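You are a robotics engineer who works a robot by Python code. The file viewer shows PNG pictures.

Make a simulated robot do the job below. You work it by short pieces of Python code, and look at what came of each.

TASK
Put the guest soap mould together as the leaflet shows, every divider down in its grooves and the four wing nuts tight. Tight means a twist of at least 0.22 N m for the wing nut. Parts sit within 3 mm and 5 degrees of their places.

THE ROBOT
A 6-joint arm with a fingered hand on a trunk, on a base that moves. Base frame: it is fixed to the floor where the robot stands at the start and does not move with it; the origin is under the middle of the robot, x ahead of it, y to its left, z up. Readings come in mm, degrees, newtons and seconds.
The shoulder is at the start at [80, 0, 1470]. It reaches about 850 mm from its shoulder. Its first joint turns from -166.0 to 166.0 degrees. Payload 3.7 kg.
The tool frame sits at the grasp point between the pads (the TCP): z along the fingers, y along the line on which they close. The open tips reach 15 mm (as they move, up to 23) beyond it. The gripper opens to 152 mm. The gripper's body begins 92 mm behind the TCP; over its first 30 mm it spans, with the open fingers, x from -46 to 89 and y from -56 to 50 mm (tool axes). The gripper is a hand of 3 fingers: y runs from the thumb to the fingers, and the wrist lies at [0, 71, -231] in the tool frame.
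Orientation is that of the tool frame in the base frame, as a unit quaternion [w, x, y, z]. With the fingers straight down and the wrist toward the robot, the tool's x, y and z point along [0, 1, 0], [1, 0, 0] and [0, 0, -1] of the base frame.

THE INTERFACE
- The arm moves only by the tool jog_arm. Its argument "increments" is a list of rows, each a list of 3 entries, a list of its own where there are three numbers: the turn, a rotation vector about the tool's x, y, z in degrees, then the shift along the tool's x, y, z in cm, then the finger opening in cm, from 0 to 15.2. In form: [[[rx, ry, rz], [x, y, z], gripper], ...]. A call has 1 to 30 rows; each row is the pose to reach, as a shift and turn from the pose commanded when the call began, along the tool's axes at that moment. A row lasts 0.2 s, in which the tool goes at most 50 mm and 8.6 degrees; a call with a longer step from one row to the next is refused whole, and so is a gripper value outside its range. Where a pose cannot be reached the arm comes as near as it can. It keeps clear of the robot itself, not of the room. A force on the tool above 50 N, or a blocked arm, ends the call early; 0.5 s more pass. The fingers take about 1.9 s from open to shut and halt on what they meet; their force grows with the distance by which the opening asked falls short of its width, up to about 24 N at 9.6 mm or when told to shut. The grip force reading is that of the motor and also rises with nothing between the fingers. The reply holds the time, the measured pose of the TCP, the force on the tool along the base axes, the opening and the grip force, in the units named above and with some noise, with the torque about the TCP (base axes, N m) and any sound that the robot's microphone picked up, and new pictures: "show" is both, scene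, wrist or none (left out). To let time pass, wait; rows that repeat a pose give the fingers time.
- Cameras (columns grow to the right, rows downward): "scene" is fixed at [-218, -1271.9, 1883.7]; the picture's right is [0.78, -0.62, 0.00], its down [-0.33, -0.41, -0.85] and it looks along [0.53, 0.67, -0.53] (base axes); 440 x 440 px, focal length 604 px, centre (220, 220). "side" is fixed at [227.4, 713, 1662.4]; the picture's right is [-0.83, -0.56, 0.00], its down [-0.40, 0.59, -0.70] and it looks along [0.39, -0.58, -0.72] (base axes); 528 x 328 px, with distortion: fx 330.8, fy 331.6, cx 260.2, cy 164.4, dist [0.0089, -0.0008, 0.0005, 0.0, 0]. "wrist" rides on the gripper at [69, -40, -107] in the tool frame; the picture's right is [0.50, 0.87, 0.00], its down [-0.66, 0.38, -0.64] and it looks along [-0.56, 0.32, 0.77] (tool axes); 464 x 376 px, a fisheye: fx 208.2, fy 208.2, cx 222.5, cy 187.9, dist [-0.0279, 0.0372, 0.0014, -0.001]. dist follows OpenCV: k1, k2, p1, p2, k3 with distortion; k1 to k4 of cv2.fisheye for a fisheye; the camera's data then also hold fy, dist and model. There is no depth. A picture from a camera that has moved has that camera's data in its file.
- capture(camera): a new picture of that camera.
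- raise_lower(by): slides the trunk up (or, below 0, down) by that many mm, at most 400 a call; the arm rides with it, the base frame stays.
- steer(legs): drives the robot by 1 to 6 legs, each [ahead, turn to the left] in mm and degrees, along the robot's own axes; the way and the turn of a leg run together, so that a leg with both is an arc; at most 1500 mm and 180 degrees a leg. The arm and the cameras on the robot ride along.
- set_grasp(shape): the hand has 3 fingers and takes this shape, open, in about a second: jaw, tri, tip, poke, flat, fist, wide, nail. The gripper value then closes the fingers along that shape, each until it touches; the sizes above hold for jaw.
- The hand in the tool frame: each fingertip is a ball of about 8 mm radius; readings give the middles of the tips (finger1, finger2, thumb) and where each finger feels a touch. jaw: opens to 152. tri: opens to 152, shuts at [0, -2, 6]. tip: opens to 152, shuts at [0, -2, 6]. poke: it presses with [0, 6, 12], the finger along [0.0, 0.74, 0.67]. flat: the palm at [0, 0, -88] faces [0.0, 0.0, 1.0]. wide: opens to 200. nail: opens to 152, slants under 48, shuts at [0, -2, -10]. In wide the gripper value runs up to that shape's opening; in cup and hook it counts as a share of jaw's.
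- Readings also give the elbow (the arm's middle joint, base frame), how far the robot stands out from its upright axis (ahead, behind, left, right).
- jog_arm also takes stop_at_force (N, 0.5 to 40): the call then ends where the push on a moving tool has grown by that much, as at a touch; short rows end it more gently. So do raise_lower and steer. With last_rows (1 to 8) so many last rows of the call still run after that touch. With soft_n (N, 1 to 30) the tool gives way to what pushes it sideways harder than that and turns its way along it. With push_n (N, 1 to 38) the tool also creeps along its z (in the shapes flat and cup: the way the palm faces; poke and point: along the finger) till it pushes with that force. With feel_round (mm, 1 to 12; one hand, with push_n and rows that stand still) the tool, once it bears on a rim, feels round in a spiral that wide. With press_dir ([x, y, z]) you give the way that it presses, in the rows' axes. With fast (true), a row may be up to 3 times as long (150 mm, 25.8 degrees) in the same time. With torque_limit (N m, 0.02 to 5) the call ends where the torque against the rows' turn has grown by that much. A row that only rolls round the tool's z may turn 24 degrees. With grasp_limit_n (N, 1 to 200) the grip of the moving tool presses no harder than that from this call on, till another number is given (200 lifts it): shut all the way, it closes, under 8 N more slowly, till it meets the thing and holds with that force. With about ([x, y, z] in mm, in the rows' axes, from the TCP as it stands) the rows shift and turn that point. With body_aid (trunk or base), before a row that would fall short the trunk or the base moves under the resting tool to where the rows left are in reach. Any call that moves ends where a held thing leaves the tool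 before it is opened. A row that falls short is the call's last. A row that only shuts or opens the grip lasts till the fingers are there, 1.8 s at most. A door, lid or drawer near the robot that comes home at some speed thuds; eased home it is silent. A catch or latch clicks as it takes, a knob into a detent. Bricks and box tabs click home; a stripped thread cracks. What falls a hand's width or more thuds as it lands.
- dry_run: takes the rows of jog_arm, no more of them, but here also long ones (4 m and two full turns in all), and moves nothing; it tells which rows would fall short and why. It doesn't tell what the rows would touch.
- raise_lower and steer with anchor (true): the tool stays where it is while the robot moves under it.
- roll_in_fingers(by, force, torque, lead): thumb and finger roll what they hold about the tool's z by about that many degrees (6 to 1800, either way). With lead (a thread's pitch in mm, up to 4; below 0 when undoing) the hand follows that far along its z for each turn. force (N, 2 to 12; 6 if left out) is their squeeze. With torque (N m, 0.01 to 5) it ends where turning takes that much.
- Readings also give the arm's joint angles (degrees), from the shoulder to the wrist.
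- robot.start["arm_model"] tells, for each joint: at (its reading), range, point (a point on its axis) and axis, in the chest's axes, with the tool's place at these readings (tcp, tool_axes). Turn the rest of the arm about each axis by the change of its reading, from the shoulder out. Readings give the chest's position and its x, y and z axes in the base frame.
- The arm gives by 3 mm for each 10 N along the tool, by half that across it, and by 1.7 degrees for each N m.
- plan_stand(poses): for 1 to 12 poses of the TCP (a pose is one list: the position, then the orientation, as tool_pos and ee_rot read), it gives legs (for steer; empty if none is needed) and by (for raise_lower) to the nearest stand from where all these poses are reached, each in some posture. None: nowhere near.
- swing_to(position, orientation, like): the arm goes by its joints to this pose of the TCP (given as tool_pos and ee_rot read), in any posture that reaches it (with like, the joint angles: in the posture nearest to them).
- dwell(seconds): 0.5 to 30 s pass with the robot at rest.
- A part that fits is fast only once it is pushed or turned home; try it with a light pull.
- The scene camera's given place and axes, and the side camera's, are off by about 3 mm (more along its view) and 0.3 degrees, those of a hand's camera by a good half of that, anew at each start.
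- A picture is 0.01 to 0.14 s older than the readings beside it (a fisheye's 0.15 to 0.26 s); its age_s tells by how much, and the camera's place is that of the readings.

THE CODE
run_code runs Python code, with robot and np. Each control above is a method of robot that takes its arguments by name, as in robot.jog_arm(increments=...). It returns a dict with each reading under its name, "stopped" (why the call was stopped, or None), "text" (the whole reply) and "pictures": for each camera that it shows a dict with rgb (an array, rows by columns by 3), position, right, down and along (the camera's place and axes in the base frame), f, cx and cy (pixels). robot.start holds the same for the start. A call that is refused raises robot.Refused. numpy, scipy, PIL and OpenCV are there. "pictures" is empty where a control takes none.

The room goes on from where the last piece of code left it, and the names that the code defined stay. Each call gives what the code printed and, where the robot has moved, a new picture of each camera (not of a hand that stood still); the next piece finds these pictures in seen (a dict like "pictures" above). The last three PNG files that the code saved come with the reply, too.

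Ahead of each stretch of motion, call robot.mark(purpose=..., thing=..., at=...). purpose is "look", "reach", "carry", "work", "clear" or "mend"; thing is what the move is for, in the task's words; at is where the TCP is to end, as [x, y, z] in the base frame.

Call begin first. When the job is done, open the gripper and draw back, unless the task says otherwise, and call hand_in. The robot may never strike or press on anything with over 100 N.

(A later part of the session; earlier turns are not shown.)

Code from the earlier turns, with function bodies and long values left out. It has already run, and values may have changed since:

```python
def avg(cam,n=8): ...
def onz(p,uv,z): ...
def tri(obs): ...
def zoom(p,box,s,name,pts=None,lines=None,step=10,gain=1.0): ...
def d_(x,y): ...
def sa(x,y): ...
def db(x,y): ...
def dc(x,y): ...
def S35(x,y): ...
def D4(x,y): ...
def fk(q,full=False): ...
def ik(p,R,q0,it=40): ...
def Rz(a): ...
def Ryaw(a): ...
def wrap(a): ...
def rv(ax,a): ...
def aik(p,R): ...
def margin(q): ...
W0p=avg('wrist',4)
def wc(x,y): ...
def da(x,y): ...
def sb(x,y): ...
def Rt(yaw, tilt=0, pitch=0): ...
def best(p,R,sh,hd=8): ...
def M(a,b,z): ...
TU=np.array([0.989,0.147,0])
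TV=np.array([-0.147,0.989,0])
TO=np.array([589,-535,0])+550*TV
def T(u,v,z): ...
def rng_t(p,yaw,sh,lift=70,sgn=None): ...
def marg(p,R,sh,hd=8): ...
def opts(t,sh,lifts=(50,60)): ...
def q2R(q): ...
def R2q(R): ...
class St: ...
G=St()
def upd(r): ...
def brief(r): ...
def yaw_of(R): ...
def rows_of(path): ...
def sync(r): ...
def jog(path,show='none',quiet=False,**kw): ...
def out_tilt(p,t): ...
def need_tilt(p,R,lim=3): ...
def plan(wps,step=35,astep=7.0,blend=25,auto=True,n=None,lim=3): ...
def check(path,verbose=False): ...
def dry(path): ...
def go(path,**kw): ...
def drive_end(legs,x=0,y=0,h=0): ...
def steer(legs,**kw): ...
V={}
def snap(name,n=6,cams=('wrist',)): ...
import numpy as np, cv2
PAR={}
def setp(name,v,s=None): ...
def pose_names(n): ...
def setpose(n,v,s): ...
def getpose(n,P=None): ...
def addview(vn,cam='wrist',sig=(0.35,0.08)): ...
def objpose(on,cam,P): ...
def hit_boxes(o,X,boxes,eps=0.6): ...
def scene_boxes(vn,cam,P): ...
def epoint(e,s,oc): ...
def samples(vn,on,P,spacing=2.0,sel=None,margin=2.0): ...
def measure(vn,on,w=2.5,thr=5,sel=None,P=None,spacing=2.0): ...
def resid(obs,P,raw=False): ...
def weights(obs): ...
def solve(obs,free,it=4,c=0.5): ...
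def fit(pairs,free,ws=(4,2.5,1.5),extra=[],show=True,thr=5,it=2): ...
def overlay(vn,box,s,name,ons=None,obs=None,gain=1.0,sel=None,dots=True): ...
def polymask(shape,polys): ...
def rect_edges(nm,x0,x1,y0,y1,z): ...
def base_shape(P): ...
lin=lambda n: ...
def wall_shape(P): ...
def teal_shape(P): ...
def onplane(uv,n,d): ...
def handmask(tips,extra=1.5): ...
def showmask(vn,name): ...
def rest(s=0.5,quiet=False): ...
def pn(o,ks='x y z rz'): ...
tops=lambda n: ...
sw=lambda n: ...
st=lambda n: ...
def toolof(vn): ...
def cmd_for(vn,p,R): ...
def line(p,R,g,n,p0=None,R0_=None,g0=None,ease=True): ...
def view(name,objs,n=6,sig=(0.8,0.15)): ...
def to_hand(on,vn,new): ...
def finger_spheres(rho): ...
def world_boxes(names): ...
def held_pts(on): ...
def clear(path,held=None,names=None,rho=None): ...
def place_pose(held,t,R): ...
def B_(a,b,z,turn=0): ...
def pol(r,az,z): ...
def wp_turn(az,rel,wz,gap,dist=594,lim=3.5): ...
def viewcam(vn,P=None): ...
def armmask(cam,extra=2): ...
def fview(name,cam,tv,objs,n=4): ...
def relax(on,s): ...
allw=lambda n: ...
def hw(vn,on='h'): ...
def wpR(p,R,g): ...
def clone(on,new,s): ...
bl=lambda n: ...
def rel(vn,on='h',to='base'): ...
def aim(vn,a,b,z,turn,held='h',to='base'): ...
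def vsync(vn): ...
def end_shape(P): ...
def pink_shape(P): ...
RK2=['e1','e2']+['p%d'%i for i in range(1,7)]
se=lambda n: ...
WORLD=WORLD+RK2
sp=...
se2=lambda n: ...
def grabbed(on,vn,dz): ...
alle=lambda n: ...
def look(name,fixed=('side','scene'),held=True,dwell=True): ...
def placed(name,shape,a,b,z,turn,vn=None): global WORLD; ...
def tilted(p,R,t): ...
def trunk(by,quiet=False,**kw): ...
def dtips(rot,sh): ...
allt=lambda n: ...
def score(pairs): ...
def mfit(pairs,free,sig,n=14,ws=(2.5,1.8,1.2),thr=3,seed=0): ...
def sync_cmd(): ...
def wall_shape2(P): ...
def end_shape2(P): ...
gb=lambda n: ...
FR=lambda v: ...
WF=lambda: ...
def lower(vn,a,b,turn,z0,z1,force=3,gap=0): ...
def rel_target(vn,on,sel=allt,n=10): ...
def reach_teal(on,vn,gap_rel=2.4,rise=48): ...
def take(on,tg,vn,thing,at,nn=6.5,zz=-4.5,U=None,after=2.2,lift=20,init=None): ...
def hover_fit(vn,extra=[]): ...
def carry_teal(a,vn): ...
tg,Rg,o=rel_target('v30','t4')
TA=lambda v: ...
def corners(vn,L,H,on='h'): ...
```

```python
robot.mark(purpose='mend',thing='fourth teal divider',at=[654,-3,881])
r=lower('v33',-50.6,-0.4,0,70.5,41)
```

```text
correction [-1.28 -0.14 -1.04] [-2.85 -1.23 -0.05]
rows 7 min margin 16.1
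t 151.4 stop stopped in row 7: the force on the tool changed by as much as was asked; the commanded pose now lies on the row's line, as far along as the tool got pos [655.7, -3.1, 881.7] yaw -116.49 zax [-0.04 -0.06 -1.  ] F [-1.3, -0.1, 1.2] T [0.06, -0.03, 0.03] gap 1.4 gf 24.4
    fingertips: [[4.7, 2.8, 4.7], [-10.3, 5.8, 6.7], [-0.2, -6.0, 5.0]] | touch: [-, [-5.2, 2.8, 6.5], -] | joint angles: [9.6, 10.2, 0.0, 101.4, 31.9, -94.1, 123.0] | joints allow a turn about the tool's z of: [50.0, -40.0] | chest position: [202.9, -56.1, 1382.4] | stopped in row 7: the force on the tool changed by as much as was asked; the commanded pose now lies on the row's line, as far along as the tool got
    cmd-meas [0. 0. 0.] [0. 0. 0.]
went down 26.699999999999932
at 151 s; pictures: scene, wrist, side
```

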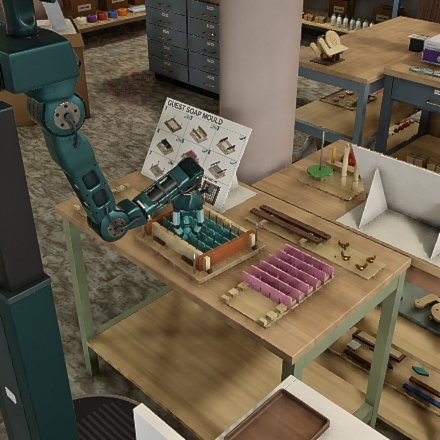

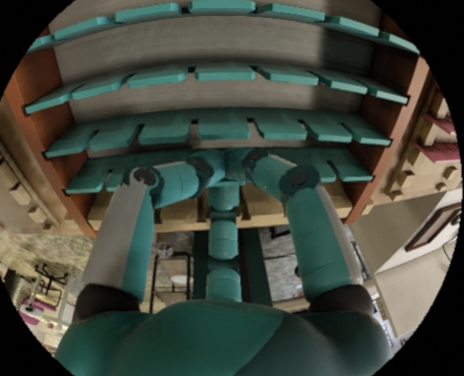

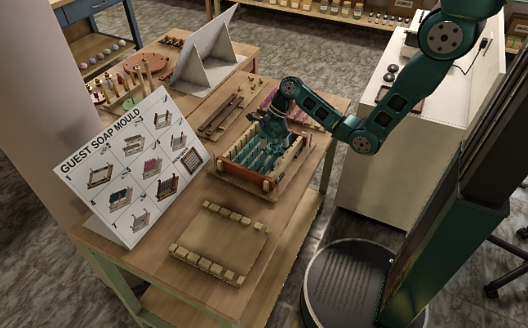

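```python
placed('T4',teal_shape,-50.7,0,43.6,0)
robot.mark(purpose='clear',thing='teal divider',at=list(G.p+[0,0,40]))
r=jog([(G.p,G.R,1.7)]*2)
look('v34',fixed=(),held=False,dwell=False)
o=mfit(TA('v34')[:-1],pose_names('Vv34'),[1,1,1,.15,.15,.15],n=5,thr=5)
relax('T4',[1,1,3,2,1,.3]); o2=fit([('v34','T4',st)],pose_names('T4'),ws=(2.5,2,1.2))
overlay('v34',(20,60,430,240),3.3,'a.png',ons=['T4','T3','eL','eR'],gain=1.3)
zoom(V['v16'],(120,0,464,130),4,'b.png',gain=1.4); zoom(V['v12'],(120,0,464,110),4,'c.png',gain=1.6)
```

```text
t 153.1 stop None pos [655.5, -3.4, 882.6] yaw -116.63 zax [-0.04 -0.07 -1.  ] F [2.4, 0.3, 2.6] T [-0.01, 0.09, -0.02] gap 18.8 gf 0.1
    mean force: [1.0, -0.22, 1.22] | fingertips: [[13.7, 8.2, 5.6], [-14.3, 8.5, 5.2], [0.0, -17.5, 5.6]] | touch: [-, [-34.9, 19.5, -1.8], -] | joint angles: [9.5, 10.3, 0.0, 101.3, 31.9, -94.1, 123.1] | joints allow a turn about the tool's z of: [50.0, -40.0] | chest position: [203.3, -56.1, 1382.5]
    cmd-meas [ 0.2  0.3 -0.9] [ 0.09 -0.14  0.14]
scores [3436, 3415, 3415, 3415, 1456]
n 1048 median |r| 0.33 
n 78 median |r| 0.12 T4.x=-49.79(0.44)  T4.y=0.04(0.13)  T4.z=46.17(0.48)  T4.rx=-0.22(0.26)  T4.ry=-0.63(0.77)  T4.rz=0.26(0.24)
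at 153 s; pictures: scene, wrist, side, a.png, b.png, c.png
```

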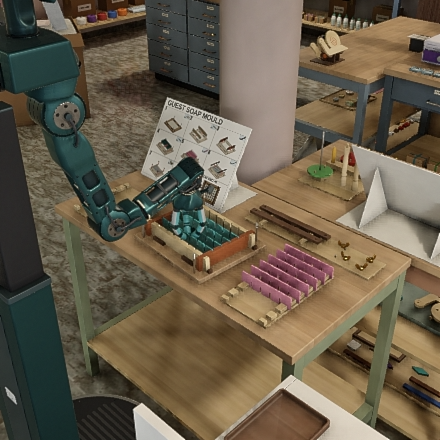

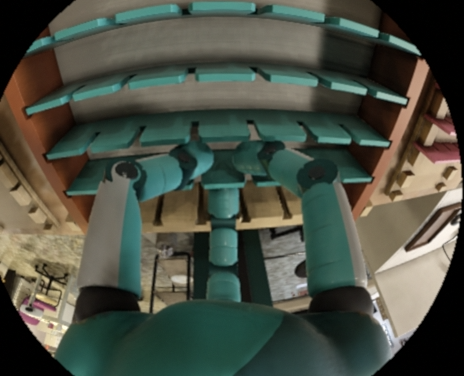

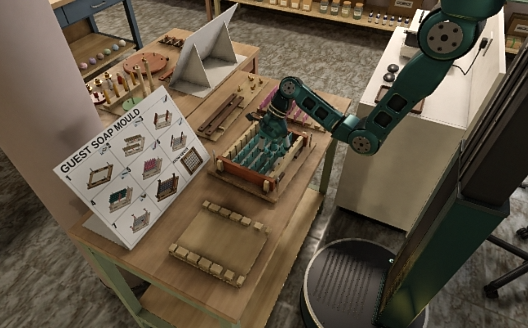

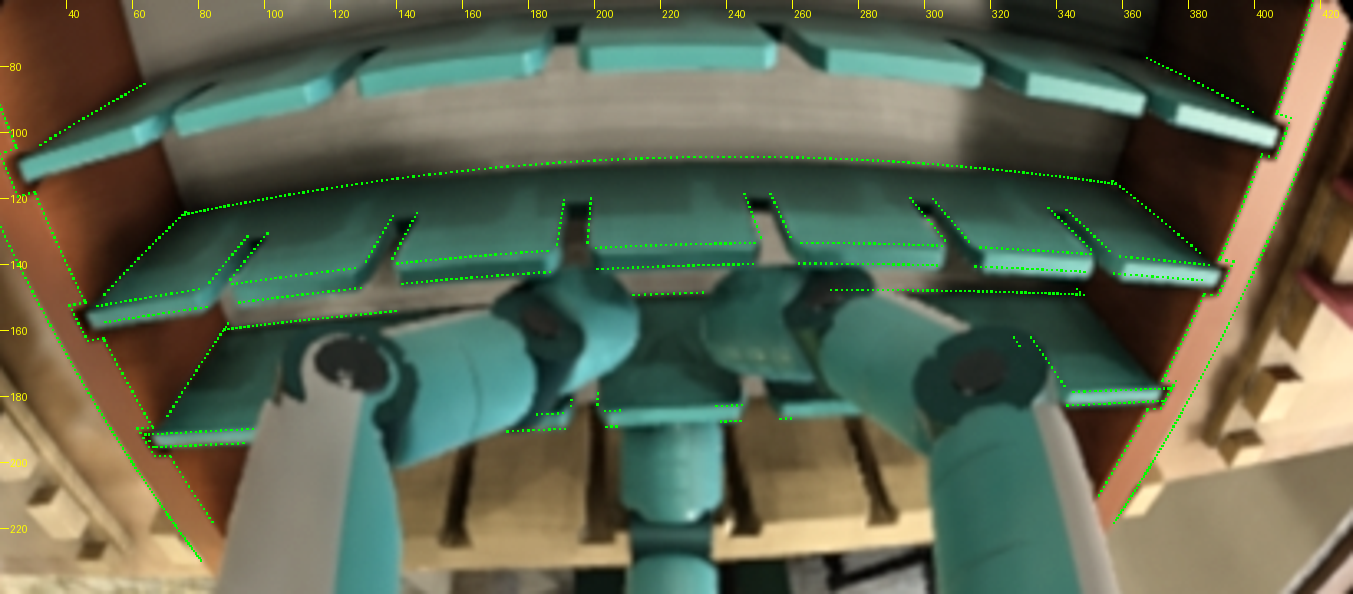

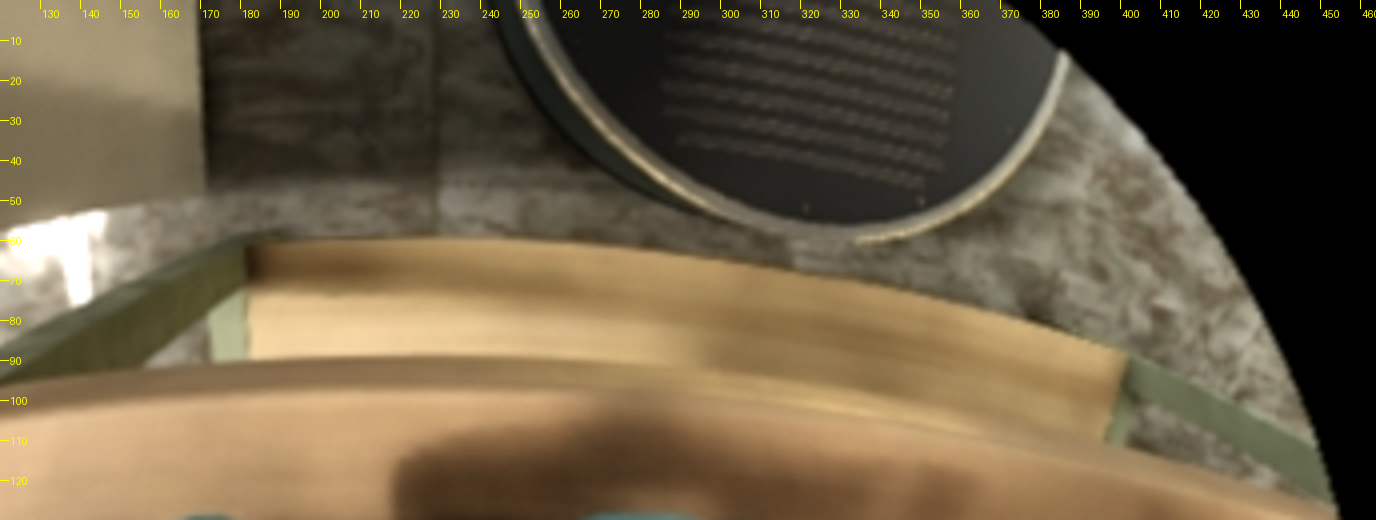

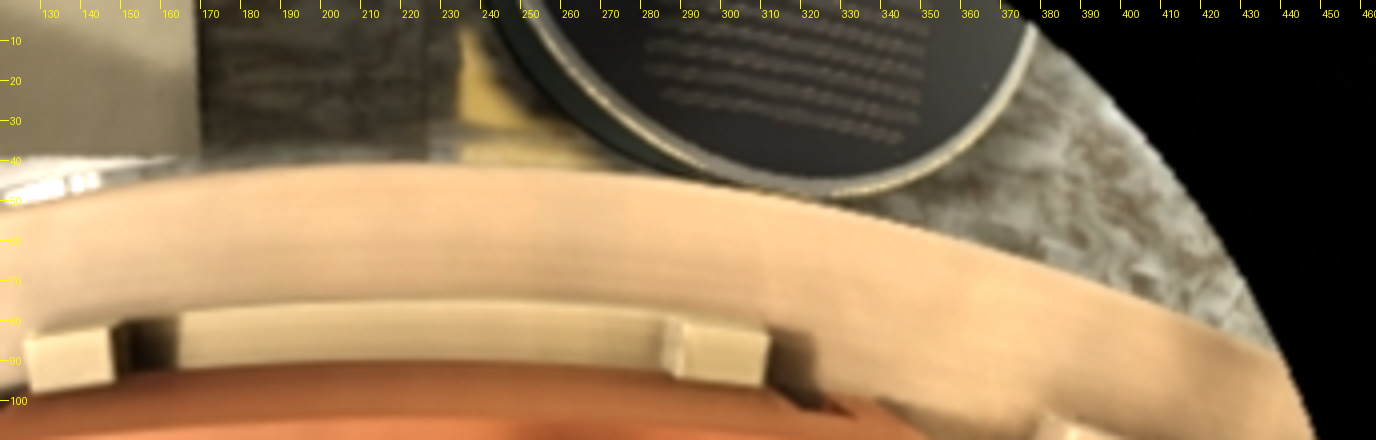

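```python
c16=viewcam('v16'); c12=viewcam('v12'); cS=viewcam('S0'); cD=viewcam('D0')
def uv(X): return np.array([(X-TO)@TU,(X-TO)@TV,X[2]]).round(0)
def b16(x,y): return np.array([120+x/4,y/4])
X,e=tri([(c16,b16(247,243)),(W0p,wc(620,545))]); print('shelf NR',uv(X),e)
X,e=tri([(c16,b16(1127,352)),(cS,sb(262,428))]); print('shelf NL',uv(X),e)
for z in (180,200,220,240,260):
    print(z,'shelf',[uv(x)[:2] for x in onz(c16,[b16(247,243),b16(600,243),b16(900,290),b16(1127,352)],z)],[uv(x)[:2] for x in onz(W0p,[wc(620,545),wc(760,245),wc(895,0)],z)],[uv(x)[:2] for x in onz(cS,[sb(262,428),sb(610,715)],z)])
print('base rim',[uv(x)[:2] for x in onz(c16,[b16(530,40),b16(700,212),b16(860,243),b16(1000,190),b16(1066,70)],240)],uv(np.array([237.8,-51,0])))
print('table edge',[uv(x)[:2] for x in onz(c16,[(35,122),(130,101),(230,97),(330,101),(440,128)],823)])
print('cabinet foot',[uv(x)[:2] for x in onz(c16,[(171,45),(170,5)],0)],[uv(x)[:2] for x in onz(W0p,[wc(577,507),wc(360,432)],0)])
print('cabinet top',[uv(x)[:2] for x in onz(cD,[da(286,371),da(665,462)],795)],[uv(x)[:2] for x in onz(cS,[sb(873,526),sb(650,715)],795)])
X,e=tri([(cS,sb(427,609)),(cD,da(790,262))]); print('panel top',uv(X),e)
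X,e=tri([(cS,sb(400,628)),(cD,da(812,263))]); print('panel top',uv(X),e)
```

```text
shelf NR [  18. -498.  203.] [array([0.66, 1.28]), array([-1.2 ,  0.01])]
shelf NL [ 27. 445. 206.] [array([-0.29, -0.15]), array([-0.14, -0.35])]
180 shelf [array([  14., -505.]), array([  18., -183.]), array([ 24., 135.]), array([ 30., 475.])] [array([  30., -515.]), array([10., 13.]), array([ 19., 380.])] [array([ 41., 468.]), array([  35., -194.])]
200 shelf [array([  13., -501.]), array([  17., -188.]), array([ 23., 123.]), array([ 28., 454.])] [array([  24., -499.]), array([ 4., 15.]), array([ 13., 372.])] [array([ 29., 449.]), array([  24., -205.])]
220 shelf [array([  12., -497.]), array([  15., -192.]), array([ 21., 110.]), array([ 26., 433.])] [array([  17., -482.]), array([-2., 18.]), array([  6., 364.])] [array([ 18., 430.]), array([  13., -216.])]
240 shelf [array([  10., -493.]), array([  14., -196.]), array([19., 98.]), array([ 24., 412.])] [array([  11., -465.]), array([-8., 20.]), array([  0., 356.])] [array([  7., 411.]), array([   2., -227.])]
260 shelf [array([   9., -489.]), array([  12., -200.]), array([18., 86.]), array([ 23., 391.])] [array([   4., -449.]), array([-14.,  22.]), array([ -6., 348.])] [array([ -4., 392.]), array([  -9., -239.])]
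base rim [array([-161., -258.]), array([ -22., -110.]), array([-18.,  48.]), array([-100.,  193.]), array([-234.,  250.])] [-276.  -20.    0.]
table edge [array([  -4., -539.]), array([  -4., -425.]), array([  -1., -348.]), array([  -3., -270.]), array([   2., -113.])]
cabinet foot [array([ -53., -583.]), array([-240., -574.])] [array([ -27., -604.]), array([-482., -583.])]
cabinet top [array([ -35., -572.]), array([-466., -577.])] [array([ -29., -565.]), array([-284., -561.])]
panel top [-471. -560. 1058.] [array([-0.82,  0.47]), array([-0.42, -0.26])]
panel top [-490. -561. 1060.] [array([-0.03,  0.02]), array([-0.02, -0.01])]
at 153 s; pictures: none, as the robot has not moved
```

```python
def hrange(poses,sh,hd=8.3):
    ok=[]
    for h in range(1479,1000,-10):
        s=np.array([sh[0],sh[1],h]); rs=[best(p,R,s,hd) for p,R in poses]
        if all(q is not None and m>2.5 and q[2]>27 for m,q in rs): ok.append(h)
    return (ok[-1],ok[0]) if ok else None
for v in (-120,-160,-200,-240):
    sh=T(-186,v,0); print('v',v,sh[:2])
    for y,tn in ((67.6,86),(187.6,86),(127.6,86),(127.6,-94),(-112.4,86)):
        pk=[hrange([(getpose('p%d'%i)[0]+[0,0,dz],Ryaw(y)) for dz in(0,50)],sh) for i in(1,3,5,6)]
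        pl=[hrange([(B_(0,b,z)[0],Ryaw(y+tn)) for z in(50,112)],sh) for b in(85,17,-51,-85)]
        print('  pink',y,tn,pk,'|',pl)
    for nm,p in(('bar1',[960,-113,850]),('bar2',[1002,-115,850])):
        o=[]
        for y in(127.6,187.6,247.6):
            for t in range(0,30,2):
                hr=hrange([(np.array(p),rv(np.cross((np.array(p)-sh)*[1,1,0],[0,0,1])/np.linalg.norm((np.array(p)-sh)[:2]),t)@Ryaw(y))],sh)
                if hr: o.append((y,t,hr)); break
        print('  ',nm,o)
    o=[]
    for p in([1034,-299,836],[990,-346,836],[1039,-403,836],[988,-411,836]):
        d=(np.array(p)-sh)*[1,1,0]; az=np.degrees(np.arctan2(d[1],d[0]))
        for t in range(0,30,2):
            hr=hrange([(np.array(p),rv(np.cross(d,[0,0,1])/np.linalg.norm(d),t)@Ryaw(az+150))],sh)
            if hr: o.append((int(np.linalg.norm(d)),t,hr)); break
    print('   nuts',o)
```

```text
v -120 [ 341.84 -137.07]
  pink 67.6 86 [(1379, 1479), (1359, 1479), (1309, 1379), (1259, 1299)] | [(1319, 1479), (1309, 1479), (1309, 1479), (1299, 1479)]
  pink 187.6 86 [(1259, 1479), (1209, 1479), (1119, 1479), (1029, 1439)] | [(1329, 1479), (1369, 1479), (1409, 1479), (1439, 1479)]
  pink 127.6 86 [(1249, 1479), (1209, 1479), (1129, 1479), (1049, 1429)] | [None, (1409, 1479), (1289, 1479), (1289, 1479)]
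  pink 127.6 -94 [(1249, 1479), (1209, 1479), (1129, 1479), (1049, 1429)] | [None, None, None, None]
  pink -112.4 86 [(1429, 1479), (1369, 1479), (1279, 1399), (1219, 1339)] | [None, None, None, None]
   bar1 [(127.6, 0, (1009, 1239)), (187.6, 6, (1369, 1369)), (247.6, 0, (1009, 1189))]
   bar2 [(127.6, 6, (1009, 1149)), (187.6, 10, (1299, 1299)), (247.6, 10, (1009, 1159))]
   nuts [(710, 14, (1009, 1129)), (681, 6, (1009, 1139)), (746, 24, (1009, 1099)), (701, 10, (1039, 1069))]
v -160 [ 347.72 -176.63]
  pink 67.6 86 [(1409, 1479), (1389, 1479), (1339, 1399), (1299, 1329)] | [(1319, 1479), (1319, 1479), (1309, 1479), (1309, 1479)]
  pink 187.6 86 [(1259, 1479), (1219, 1479), (1139, 1479), (1079, 1469)] | [(1299, 1479), (1349, 1479), (1389, 1479), (1409, 1479)]
  pink 127.6 86 [(1259, 1479), (1229, 1479), (1159, 1479), (1099, 1449)] | [None, None, (1319, 1479), (1289, 1479)]
  pink 127.6 -94 [(1259, 1479), (1229, 1479), (1159, 1479), (1099, 1449)] | [None, None, None, None]
  pink -112.4 86 [(1419, 1479), (1369, 1479), (1289, 1429), (1229, 1379)] | [None, None, None, None]
   bar1 [(127.6, 0, (1009, 1239)), (187.6, 20, (1419, 1419)), (247.6, 0, (1009, 1219))]
   bar2 [(127.6, 6, (1009, 1139)), (187.6, 24, (1369, 1369)), (247.6, 8, (1009, 1159))]
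   nuts [(697, 10, (1009, 1129)), (664, 2, (1009, 1149)), (727, 18, (1009, 1099)), (681, 6, (1009, 1129))]
v -200 [ 353.6  -216.19]
  pink 67.6 86 [(1439, 1479), (1419, 1479), (1369, 1419), (1329, 1349)] | [(1319, 1479), (1319, 1479), (1319, 1479), (1319, 1479)]
  pink 187.6 86 [(1269, 1479), (1229, 1479), (1159, 1479), (1129, 1479)] | [(1269, 1479), (1319, 1479), (1359, 1479), (1389, 1479)]
  pink 127.6 86 [(1279, 1479), (1239, 1479), (1179, 1479), (1129, 1459)] | [None, None, (1479, 1479), (1339, 1479)]
  pink 127.6 -94 [(1279, 1479), (1239, 1479), (1179, 1479), (1129, 1459)] | [None, None, None, None]
  pink -112.4 86 [(1409, 1479), (1359, 1479), (1289, 1459), (1239, 1409)] | [(1459, 1469), None, None, None]
   bar1 [(127.6, 0, (1009, 1219)), (187.6, 20, (1419, 1419)), (247.6, 0, (1009, 1239))]
   bar2 [(127.6, 6, (1039, 1109)), (187.6, 28, (1369, 1369)), (247.6, 6, (1009, 1139))]
   nuts [(685, 6, (1019, 1099)), (649, 0, (1009, 1189)), (710, 14, (1009, 1129)), (663, 2, (1009, 1149))]
v -240 [ 359.48 -255.75]
  pink 67.6 86 [(1469, 1479), (1449, 1479), (1399, 1429), (1349, 1359)] | [(1309, 1479), (1319, 1479), (1319, 1479), (1319, 1479)]
  pink 187.6 86 [(1269, 1479), (1249, 1479), (1259, 1479), (1259, 1479)] | [(1239, 1479), (1289, 1479), (1339, 1479), (1359, 1479)]
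  pink 127.6 86 [(1289, 1479), (1259, 1479), (1209, 1479), (1159, 1469)] | [(1329, 1479), None, None, None]
  pink 127.6 -94 [(1289, 1479), (1259, 1479), (1209, 1479), (1159, 1469)] | [None, None, None, None]
  pink -112.4 86 [(1399, 1479), (1349, 1479), (1279, 1479), (1229, 1439)] | [(1429, 1449), None, None, None]
   bar1 [(127.6, 0, (1009, 1189)), (187.6, 4, (1359, 1359)), (247.6, 0, (1009, 1249))]
   bar2 [(127.6, 8, (1009, 1139)), (187.6, 14, (1329, 1329)), (247.6, 6, (1009, 1159))]
   nuts [(675, 4, (1009, 1119)), (636, 0, (1009, 1239)), (695, 10, (1009, 1139)), (647, 0, (1009, 1199))]
at 153 s; pictures: none, as the robot has not moved
```

```python
print('chair',[uv(x)[:2] for x in onz(W0p,[wc(70,275),wc(178,305),wc(135,470),wc(95,405)],30)])
sync_cmd()
t,R=getpose('p1'); tp=t+[-5,0,0]
robot.mark(purpose='reach',thing='first pink divider',at=list(tp+[0,0,-1]))
path=plan([(G.p+[1,0,58],-118,1.9),([672,-200,945],-150,2.6),(tp+[0,0,66],-172.4,2.6)],blend=20)
clear(path); assert check(path)>1
r=go(path)
look('v35',fixed=('side',),held=False)
o=mfit([('v35i',k,st) for k in('T1','T2','T3','T4')]+[('v35i',k,sw) for k in('wF','wN','eL','eR')],pn('base','x y rz'),[.5,.5,.1],n=3)
overlay('v35i',(200,105,325,210),10,'a.png',ons=['T1','T2','T3','T4'],sel=lambda n:n.startswith('top')); overlay('v35',(0,0,464,330),3,'b.png',ons=RK2[2:]+['eR','wN','wF','T1','T2','T3','T4'])
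```

```text
chair [array([-1191.,  -392.]), array([-892., -400.]), array([-1066.,  -856.]), array([-1165.,  -699.])]
1:T4/h 8:T4/h 32:T4/h 39:T4/h 40:T4/h 40:T4/h 42:eR/h 49:eR/h 59:p1/h 56:p1/h 54:p1/h 53:p1/h 52:p1/h
rows 13 min margin 13.7
t 156.2 stop None pos [678.8, -325.3, 936.3] yaw -172.30 zax [-0.  0. -1.] F [-0.2, 0.9, 0.0] T [0.04, 0.0, -0.02] gap 26.1 gf 0.0
    fingertips: [[18.8, 10.1, 6.8], [-18.1, 11.0, 6.7], [0.0, -21.2, 5.8]] | joint angles: [50.2, 26.5, 0.0, 87.2, 29.4, -85.9, 136.1] | joints allow a turn about the tool's z of: [30.0, -60.0] | chest position: [203.0, -56.4, 1382.4]
    cmd-meas [ 0.4  0.7 -1.1] [-0.24 -0.1  -0.1 ]
scores [1053, 1053, 1053]
n 292 median |r| 0.30 base.x=700.46(0.11)  base.y=1.21(0.18)  base.rz=3.68(0.08)
at 157 s; pictures: scene, wrist, side, a.png, b.png
```

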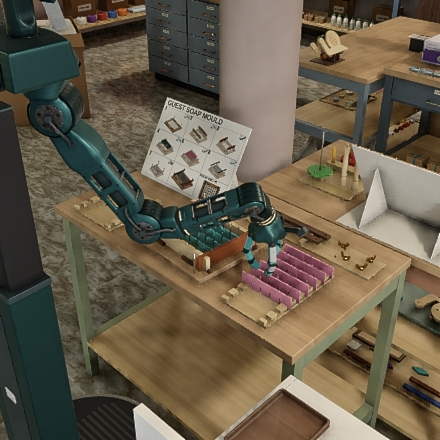

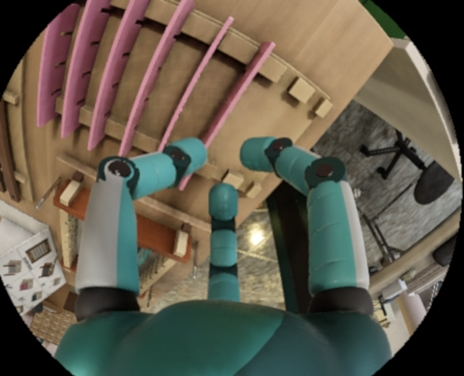

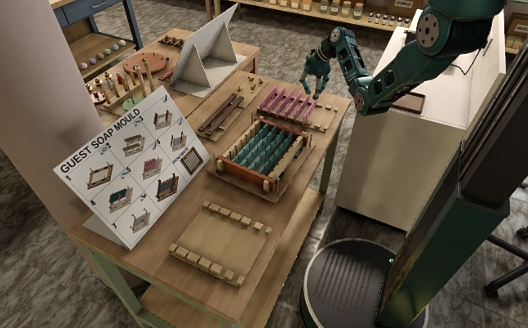

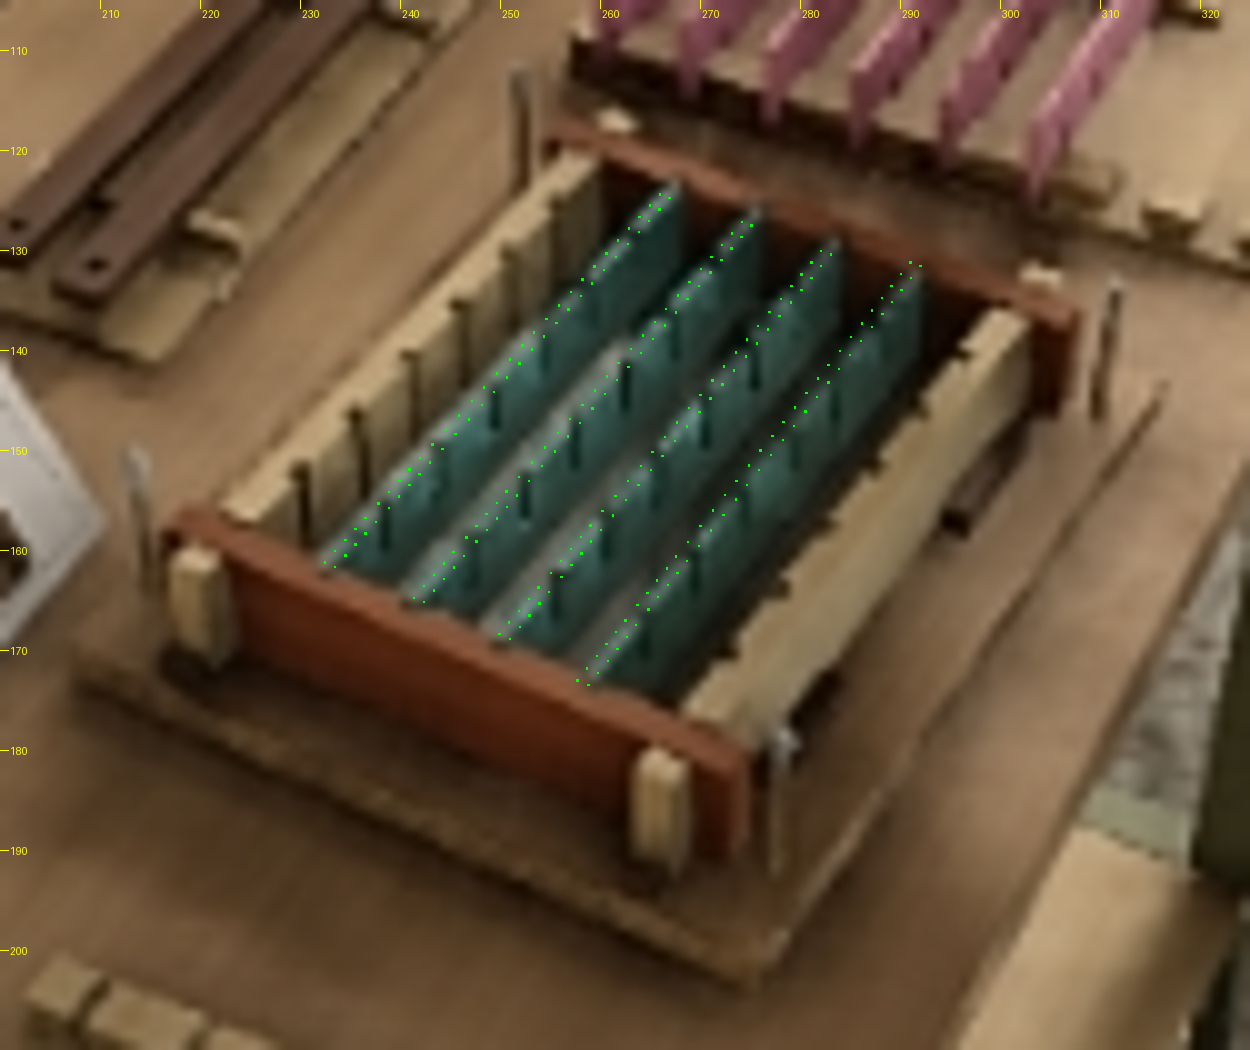

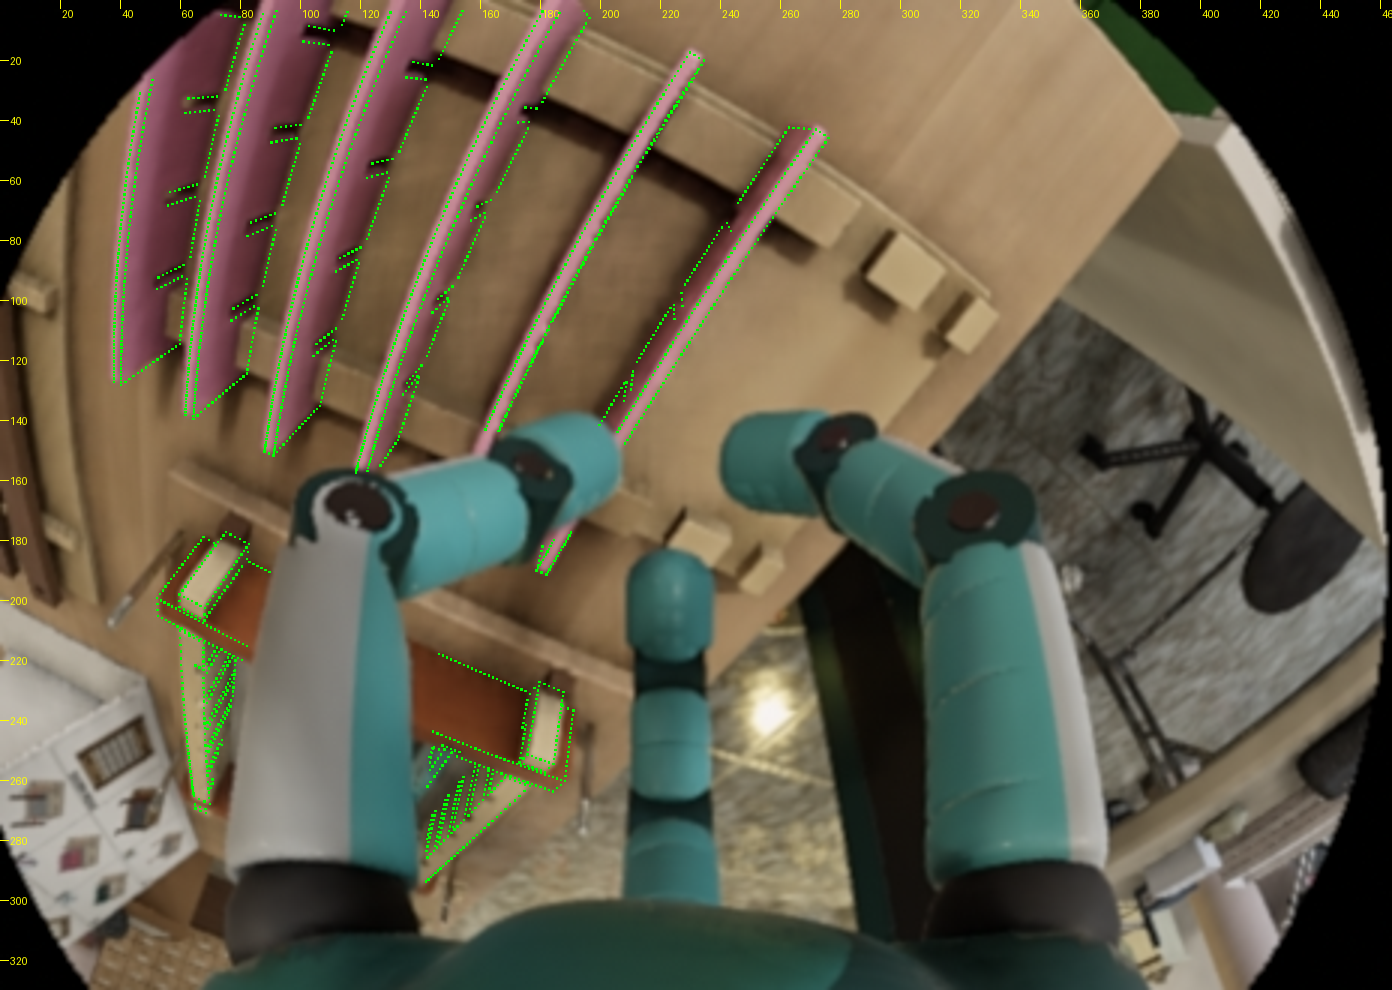

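```python
import inspect
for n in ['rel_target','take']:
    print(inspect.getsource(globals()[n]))
from PIL import Image
ps={c:avg(c,6) for c in ('scene','side','wrist')}
zoom(ps['scene'],(0,0,440,440),2.2,'a.png',step=40)
zoom(ps['side'],(0,0,528,328),2.2,'b.png',step=40)
zoom(ps['wrist'],(0,0,464,376),2.2,'c.png',step=40)
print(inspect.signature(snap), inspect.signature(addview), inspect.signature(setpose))
```

```text
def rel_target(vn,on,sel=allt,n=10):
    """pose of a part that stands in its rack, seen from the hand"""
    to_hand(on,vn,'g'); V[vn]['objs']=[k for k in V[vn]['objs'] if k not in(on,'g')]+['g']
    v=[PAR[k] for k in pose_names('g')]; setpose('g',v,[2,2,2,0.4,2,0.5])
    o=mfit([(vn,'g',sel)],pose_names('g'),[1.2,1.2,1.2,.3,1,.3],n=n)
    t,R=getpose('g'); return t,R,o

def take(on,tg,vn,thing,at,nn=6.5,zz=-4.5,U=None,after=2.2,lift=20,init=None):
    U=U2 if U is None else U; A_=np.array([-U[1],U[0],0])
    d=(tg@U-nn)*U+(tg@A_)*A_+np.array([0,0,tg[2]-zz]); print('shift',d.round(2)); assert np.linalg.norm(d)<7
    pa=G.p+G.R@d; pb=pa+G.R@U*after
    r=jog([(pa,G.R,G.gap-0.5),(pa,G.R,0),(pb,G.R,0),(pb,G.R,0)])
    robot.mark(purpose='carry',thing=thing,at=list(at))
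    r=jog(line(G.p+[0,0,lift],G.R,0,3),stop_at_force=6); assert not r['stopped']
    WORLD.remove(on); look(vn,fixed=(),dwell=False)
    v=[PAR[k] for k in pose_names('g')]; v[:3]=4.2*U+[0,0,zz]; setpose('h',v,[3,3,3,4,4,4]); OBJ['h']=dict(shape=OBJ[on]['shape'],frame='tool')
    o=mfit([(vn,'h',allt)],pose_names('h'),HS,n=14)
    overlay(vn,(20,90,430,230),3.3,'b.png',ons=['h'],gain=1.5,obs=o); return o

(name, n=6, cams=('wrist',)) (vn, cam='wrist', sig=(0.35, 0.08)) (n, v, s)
at 157 s; pictures: a.png, b.png, c.png
```

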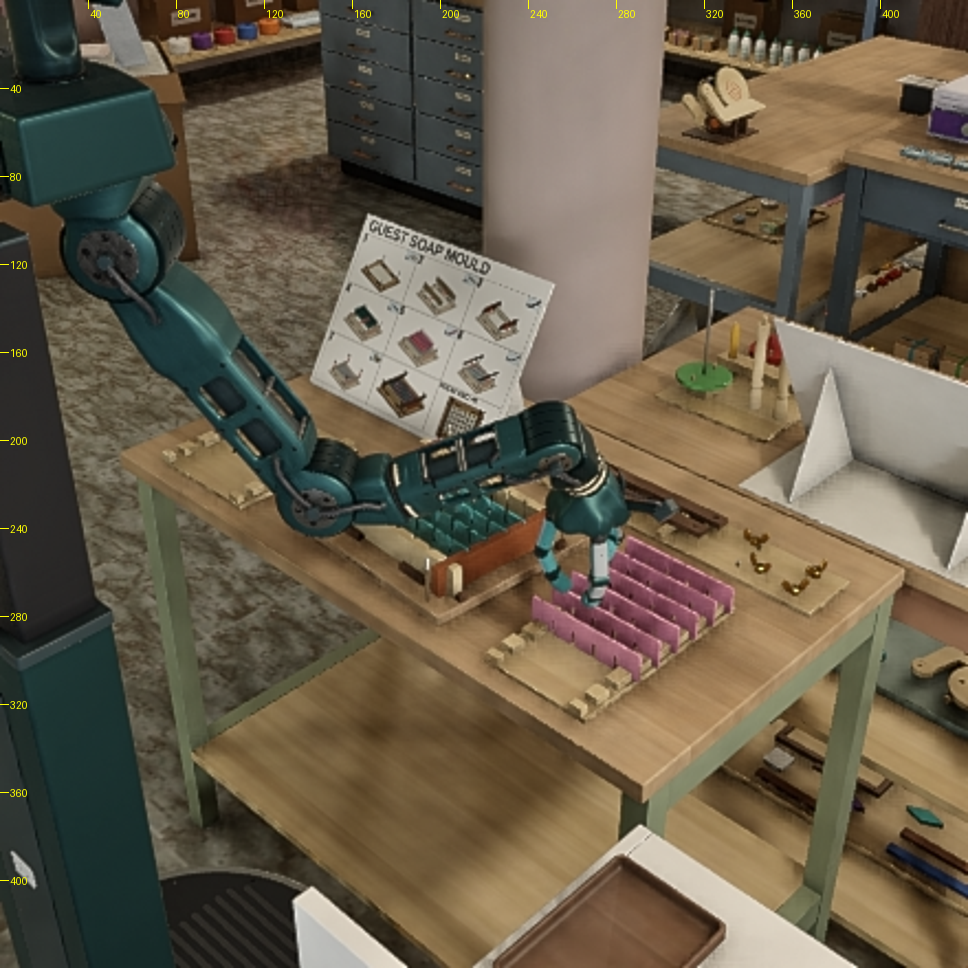

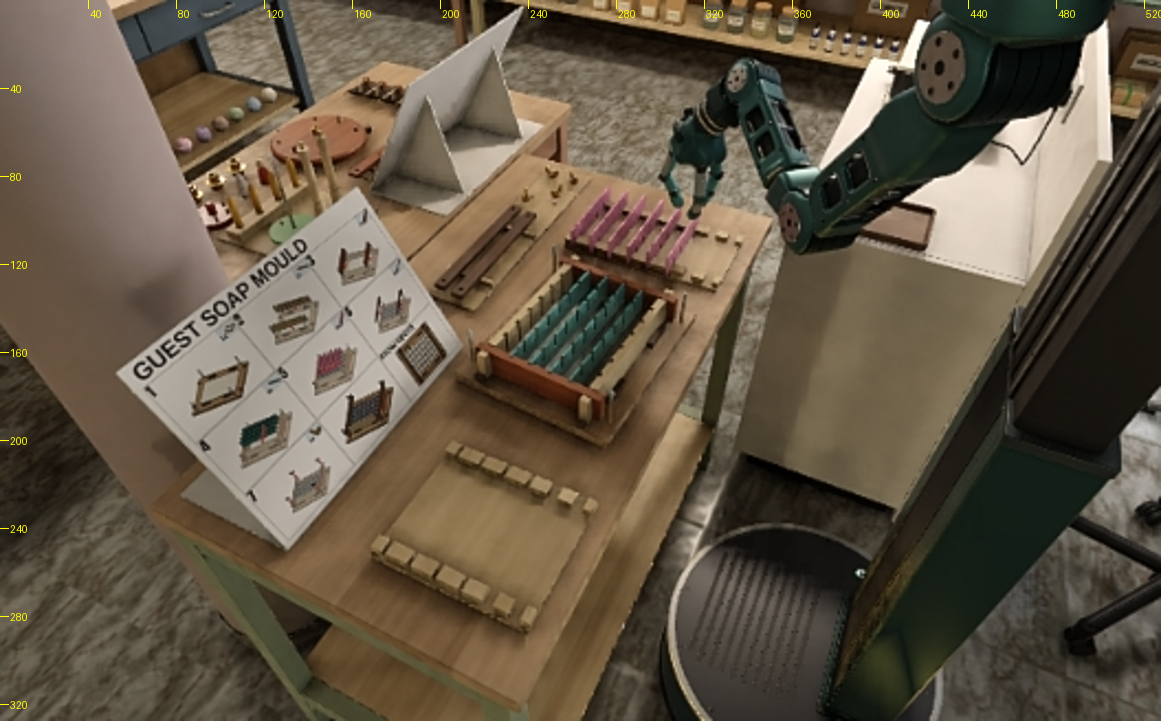

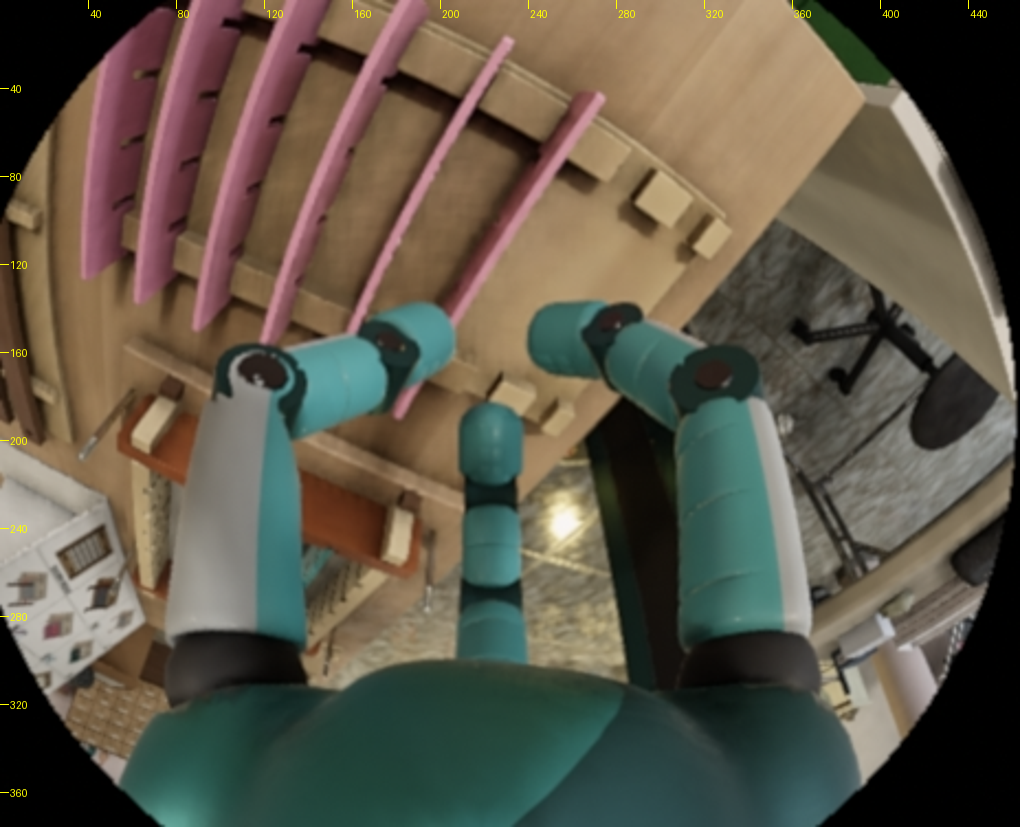

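```python
setpose('T4',[-50.7,0,43.6,0,0,0],[.4,.6,.3,.05,.6,.1])
S2=T(-265+80,-230,0)
print(S2)
for sh in (G.sh,S2):
    print('stand',sh[:2].round(0))
    for i in range(1,7):
        t,R=getpose('p%d'%i)
        print(' p',i,[ (y,hrange([(t+[0,0,z],Ryaw(y)) for z in (-3,70)],sh)) for y in (187.6,127.6,247.6,67.6,-52.4)])
    for b in (-85,-17,85):
        t,R=B_(0,b,60)
        print(' b',b,[ (y,hrange([(t+[0,0,z],Ryaw(y)) for z in (-18,55)],sh)) for y in (-86.3,93.7,-146.3,153.7,-26.3,33.7)])
```

```text
[ 358.99 -245.71    0.  ]
stand [282. -44.]
 p 1 [(187.6, (1199, 1479)), (127.6, (1179, 1479)), (247.6, (1389, 1409)), (67.6, (1299, 1459)), (-52.4, None)]
 p 2 [(187.6, (1159, 1469)), (127.6, (1139, 1479)), (247.6, (1349, 1369)), (67.6, (1279, 1409)), (-52.4, None)]
 p 3 [(187.6, (1089, 1439)), (127.6, (1069, 1449)), (247.6, (1289, 1309)), (67.6, (1239, 1349)), (-52.4, None)]
 p 4 [(187.6, (1009, 1389)), (127.6, (1009, 1399)), (247.6, (1209, 1219)), (67.6, (1179, 1269)), (-52.4, None)]
 p 5 [(187.6, (1009, 1329)), (127.6, (1009, 1339)), (247.6, None), (67.6, None), (-52.4, None)]
 p 6 [(187.6, (1029, 1239)), (127.6, (1019, 1249)), (247.6, None), (67.6, None), (-52.4, None)]
 b -85 [(-86.3, (1449, 1479)), (93.7, (1389, 1479)), (-146.3, (1279, 1479)), (153.7, (1259, 1479)), (-26.3, None), (33.7, None)]
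 b -17 [(-86.3, (1419, 1479)), (93.7, (1429, 1479)), (-146.3, (1269, 1479)), (153.7, (1269, 1479)), (-26.3, None), (33.7, None)]
 b 85 [(-86.3, (1369, 1479)), (93.7, (1459, 1479)), (-146.3, (1269, 1479)), (153.7, (1279, 1479)), (-26.3, None), (33.7, None)]
stand [ 359. -246.]
 p 1 [(187.6, (1289, 1479)), (127.6, (1309, 1479)), (247.6, (1419, 1479)), (67.6, (1479, 1479)), (-52.4, None)]
 p 2 [(187.6, (1269, 1479)), (127.6, (1299, 1479)), (247.6, (1399, 1479)), (67.6, (1479, 1479)), (-52.4, None)]
 p 3 [(187.6, (1249, 1479)), (127.6, (1279, 1479)), (247.6, (1369, 1479)), (67.6, (1459, 1479)), (-52.4, None)]
 p 4 [(187.6, (1249, 1479)), (127.6, (1249, 1479)), (247.6, (1339, 1479)), (67.6, (1439, 1479)), (-52.4, None)]
 p 5 [(187.6, (1249, 1479)), (127.6, (1219, 1479)), (247.6, (1299, 1479)), (67.6, (1409, 1429)), (-52.4, None)]
 p 6 [(187.6, (1239, 1479)), (127.6, (1179, 1469)), (247.6, (1259, 1429)), (67.6, None), (-52.4, None)]
 b -85 [(-86.3, (1369, 1479)), (93.7, None), (-146.3, (1469, 1479)), (153.7, (1319, 1479)), (-26.3, None), (33.7, None)]
 b -17 [(-86.3, (1329, 1479)), (93.7, None), (-146.3, None), (153.7, (1329, 1479)), (-26.3, None), (33.7, None)]
 b 85 [(-86.3, (1249, 1479)), (93.7, None), (-146.3, (1369, 1479)), (153.7, (1309, 1479)), (-26.3, (1439, 1449)), (33.7, None)]
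at 157 s; pictures: none, as the robot has not moved
```

```python
robot.mark(purpose='reach',thing='first pink divider',at=[678,-325,867])
print(uv(np.r_[G.last['robot x, y, heading'][:2],0]))
r=steer([[0,-90],[163,0],[74,90]],anchor=True)
r=rest(1.0); print(sync_cmd()); print(r['robot x, y, heading'],uv(np.r_[r['robot x, y, heading'][:2],0]),G.sh,G.p,yaw_of(G.R))
```

```text
[-313.  -18.    0.]
t 185.9 stop None pos [680.3, -319.1, 936.0] yaw -171.81 zax [-0.  0. -1.] F [0.6, -0.3, 0.0] T [-0.01, 0.02, 0.02] gap 26.1 gf 0.1
    fingertips: [[18.8, 10.1, 6.8], [-18.1, 11.0, 6.7], [0.0, -21.2, 5.8]] | joint angles: [32.3, -1.3, 0.0, 127.4, 18.2, -90.0, 157.1] | chest position: [289.0, -253.4, 1383.2]
[288.9, -251.7, 11.6] [437.0, 268.0, 304.0, 304.0] [ 367.37 -237.31 1383.2 ]
t 186.9 stop None pos [680.4, -319.0, 936.0] yaw -171.81 zax [-0.  0. -1.] F [0.1, 0.0, -0.3] T [0.0, 0.03, 0.02] gap 26.1 gf 0.1
    mean force: [-0.02, -0.04, 0.02] | fingertips: [[18.8, 10.1, 6.8], [-18.1, 11.0, 6.7], [0.0, -21.2, 5.8]] | joint angles: [32.3, -1.3, 0.0, 127.4, 18.2, -90.0, 157.1] | chest position: [289.1, -253.4, 1383.2]
(array([-0.94, -0.49,  0.48]), array([ 0.04, -0.03, -0.12]))
[288.9, -251.7, 11.6] [-255. -226.    0.] [ 367.47 -237.31 1383.2 ] [ 679.36 -319.59  936.48] -171.93168459853626
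at 187 s; pictures: scene, wrist, side
```

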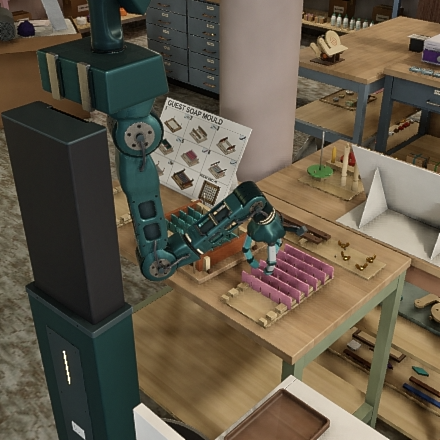

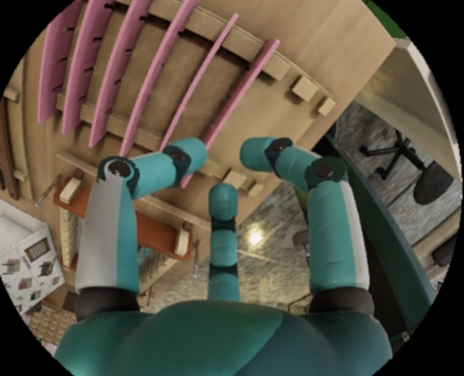

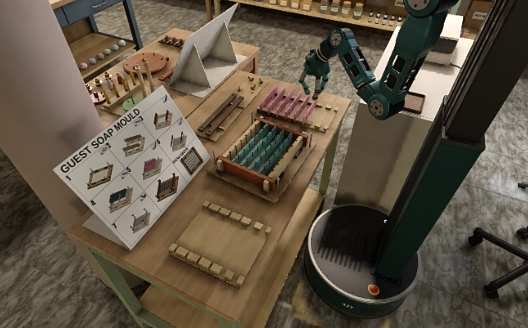

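```python
look('v36',fixed=('side',),held=False,dwell=False)
PK=lambda v:[(v,k,sp) for k in WORLD if k[0]=='p']
o=mfit(PK('v36')+[('v36','eR',alle)],pose_names('Vv36'),[1.5,1.5,1.5,.15,.15,.15],n=8,thr=5)
print([round(float(PAR[k]),2) for k in pose_names('Vv36')])
overlay('v36',(20,0,330,290),3.3,'a.png',ons=[k for k in WORLD if k[0]=='p']+['eR'],obs=o)
overlay('v36i',(200,80,340,210),7,'b.png',ons=WORLD)
for i in (1,6):
    t,R=getpose('p%d'%i); print(i,hrange([(t+[0,0,z],Ryaw(187.6)) for z in (-3,70)],G.sh,G.hd))
for b in (-85,-17,85):
    t,R=B_(0,b,60); print(b,hrange([(t+[0,0,z],Ryaw(-86.3)) for z in (-18,55)],G.sh,G.hd))
```

```text
scores [3824, 3824, 3824, 3824, 3824, 3824, 3824, 2580]
n 1044 median |r| 0.17 
[0.14, -0.45, -0.67, 0.34, 0.01, -0.02]
1 (1289, 1479)
6 (1219, 1479)
-85 (1379, 1479)
-17 (1339, 1479)
85 (1259, 1479)
at 187 s; pictures: a.png, b.png
```

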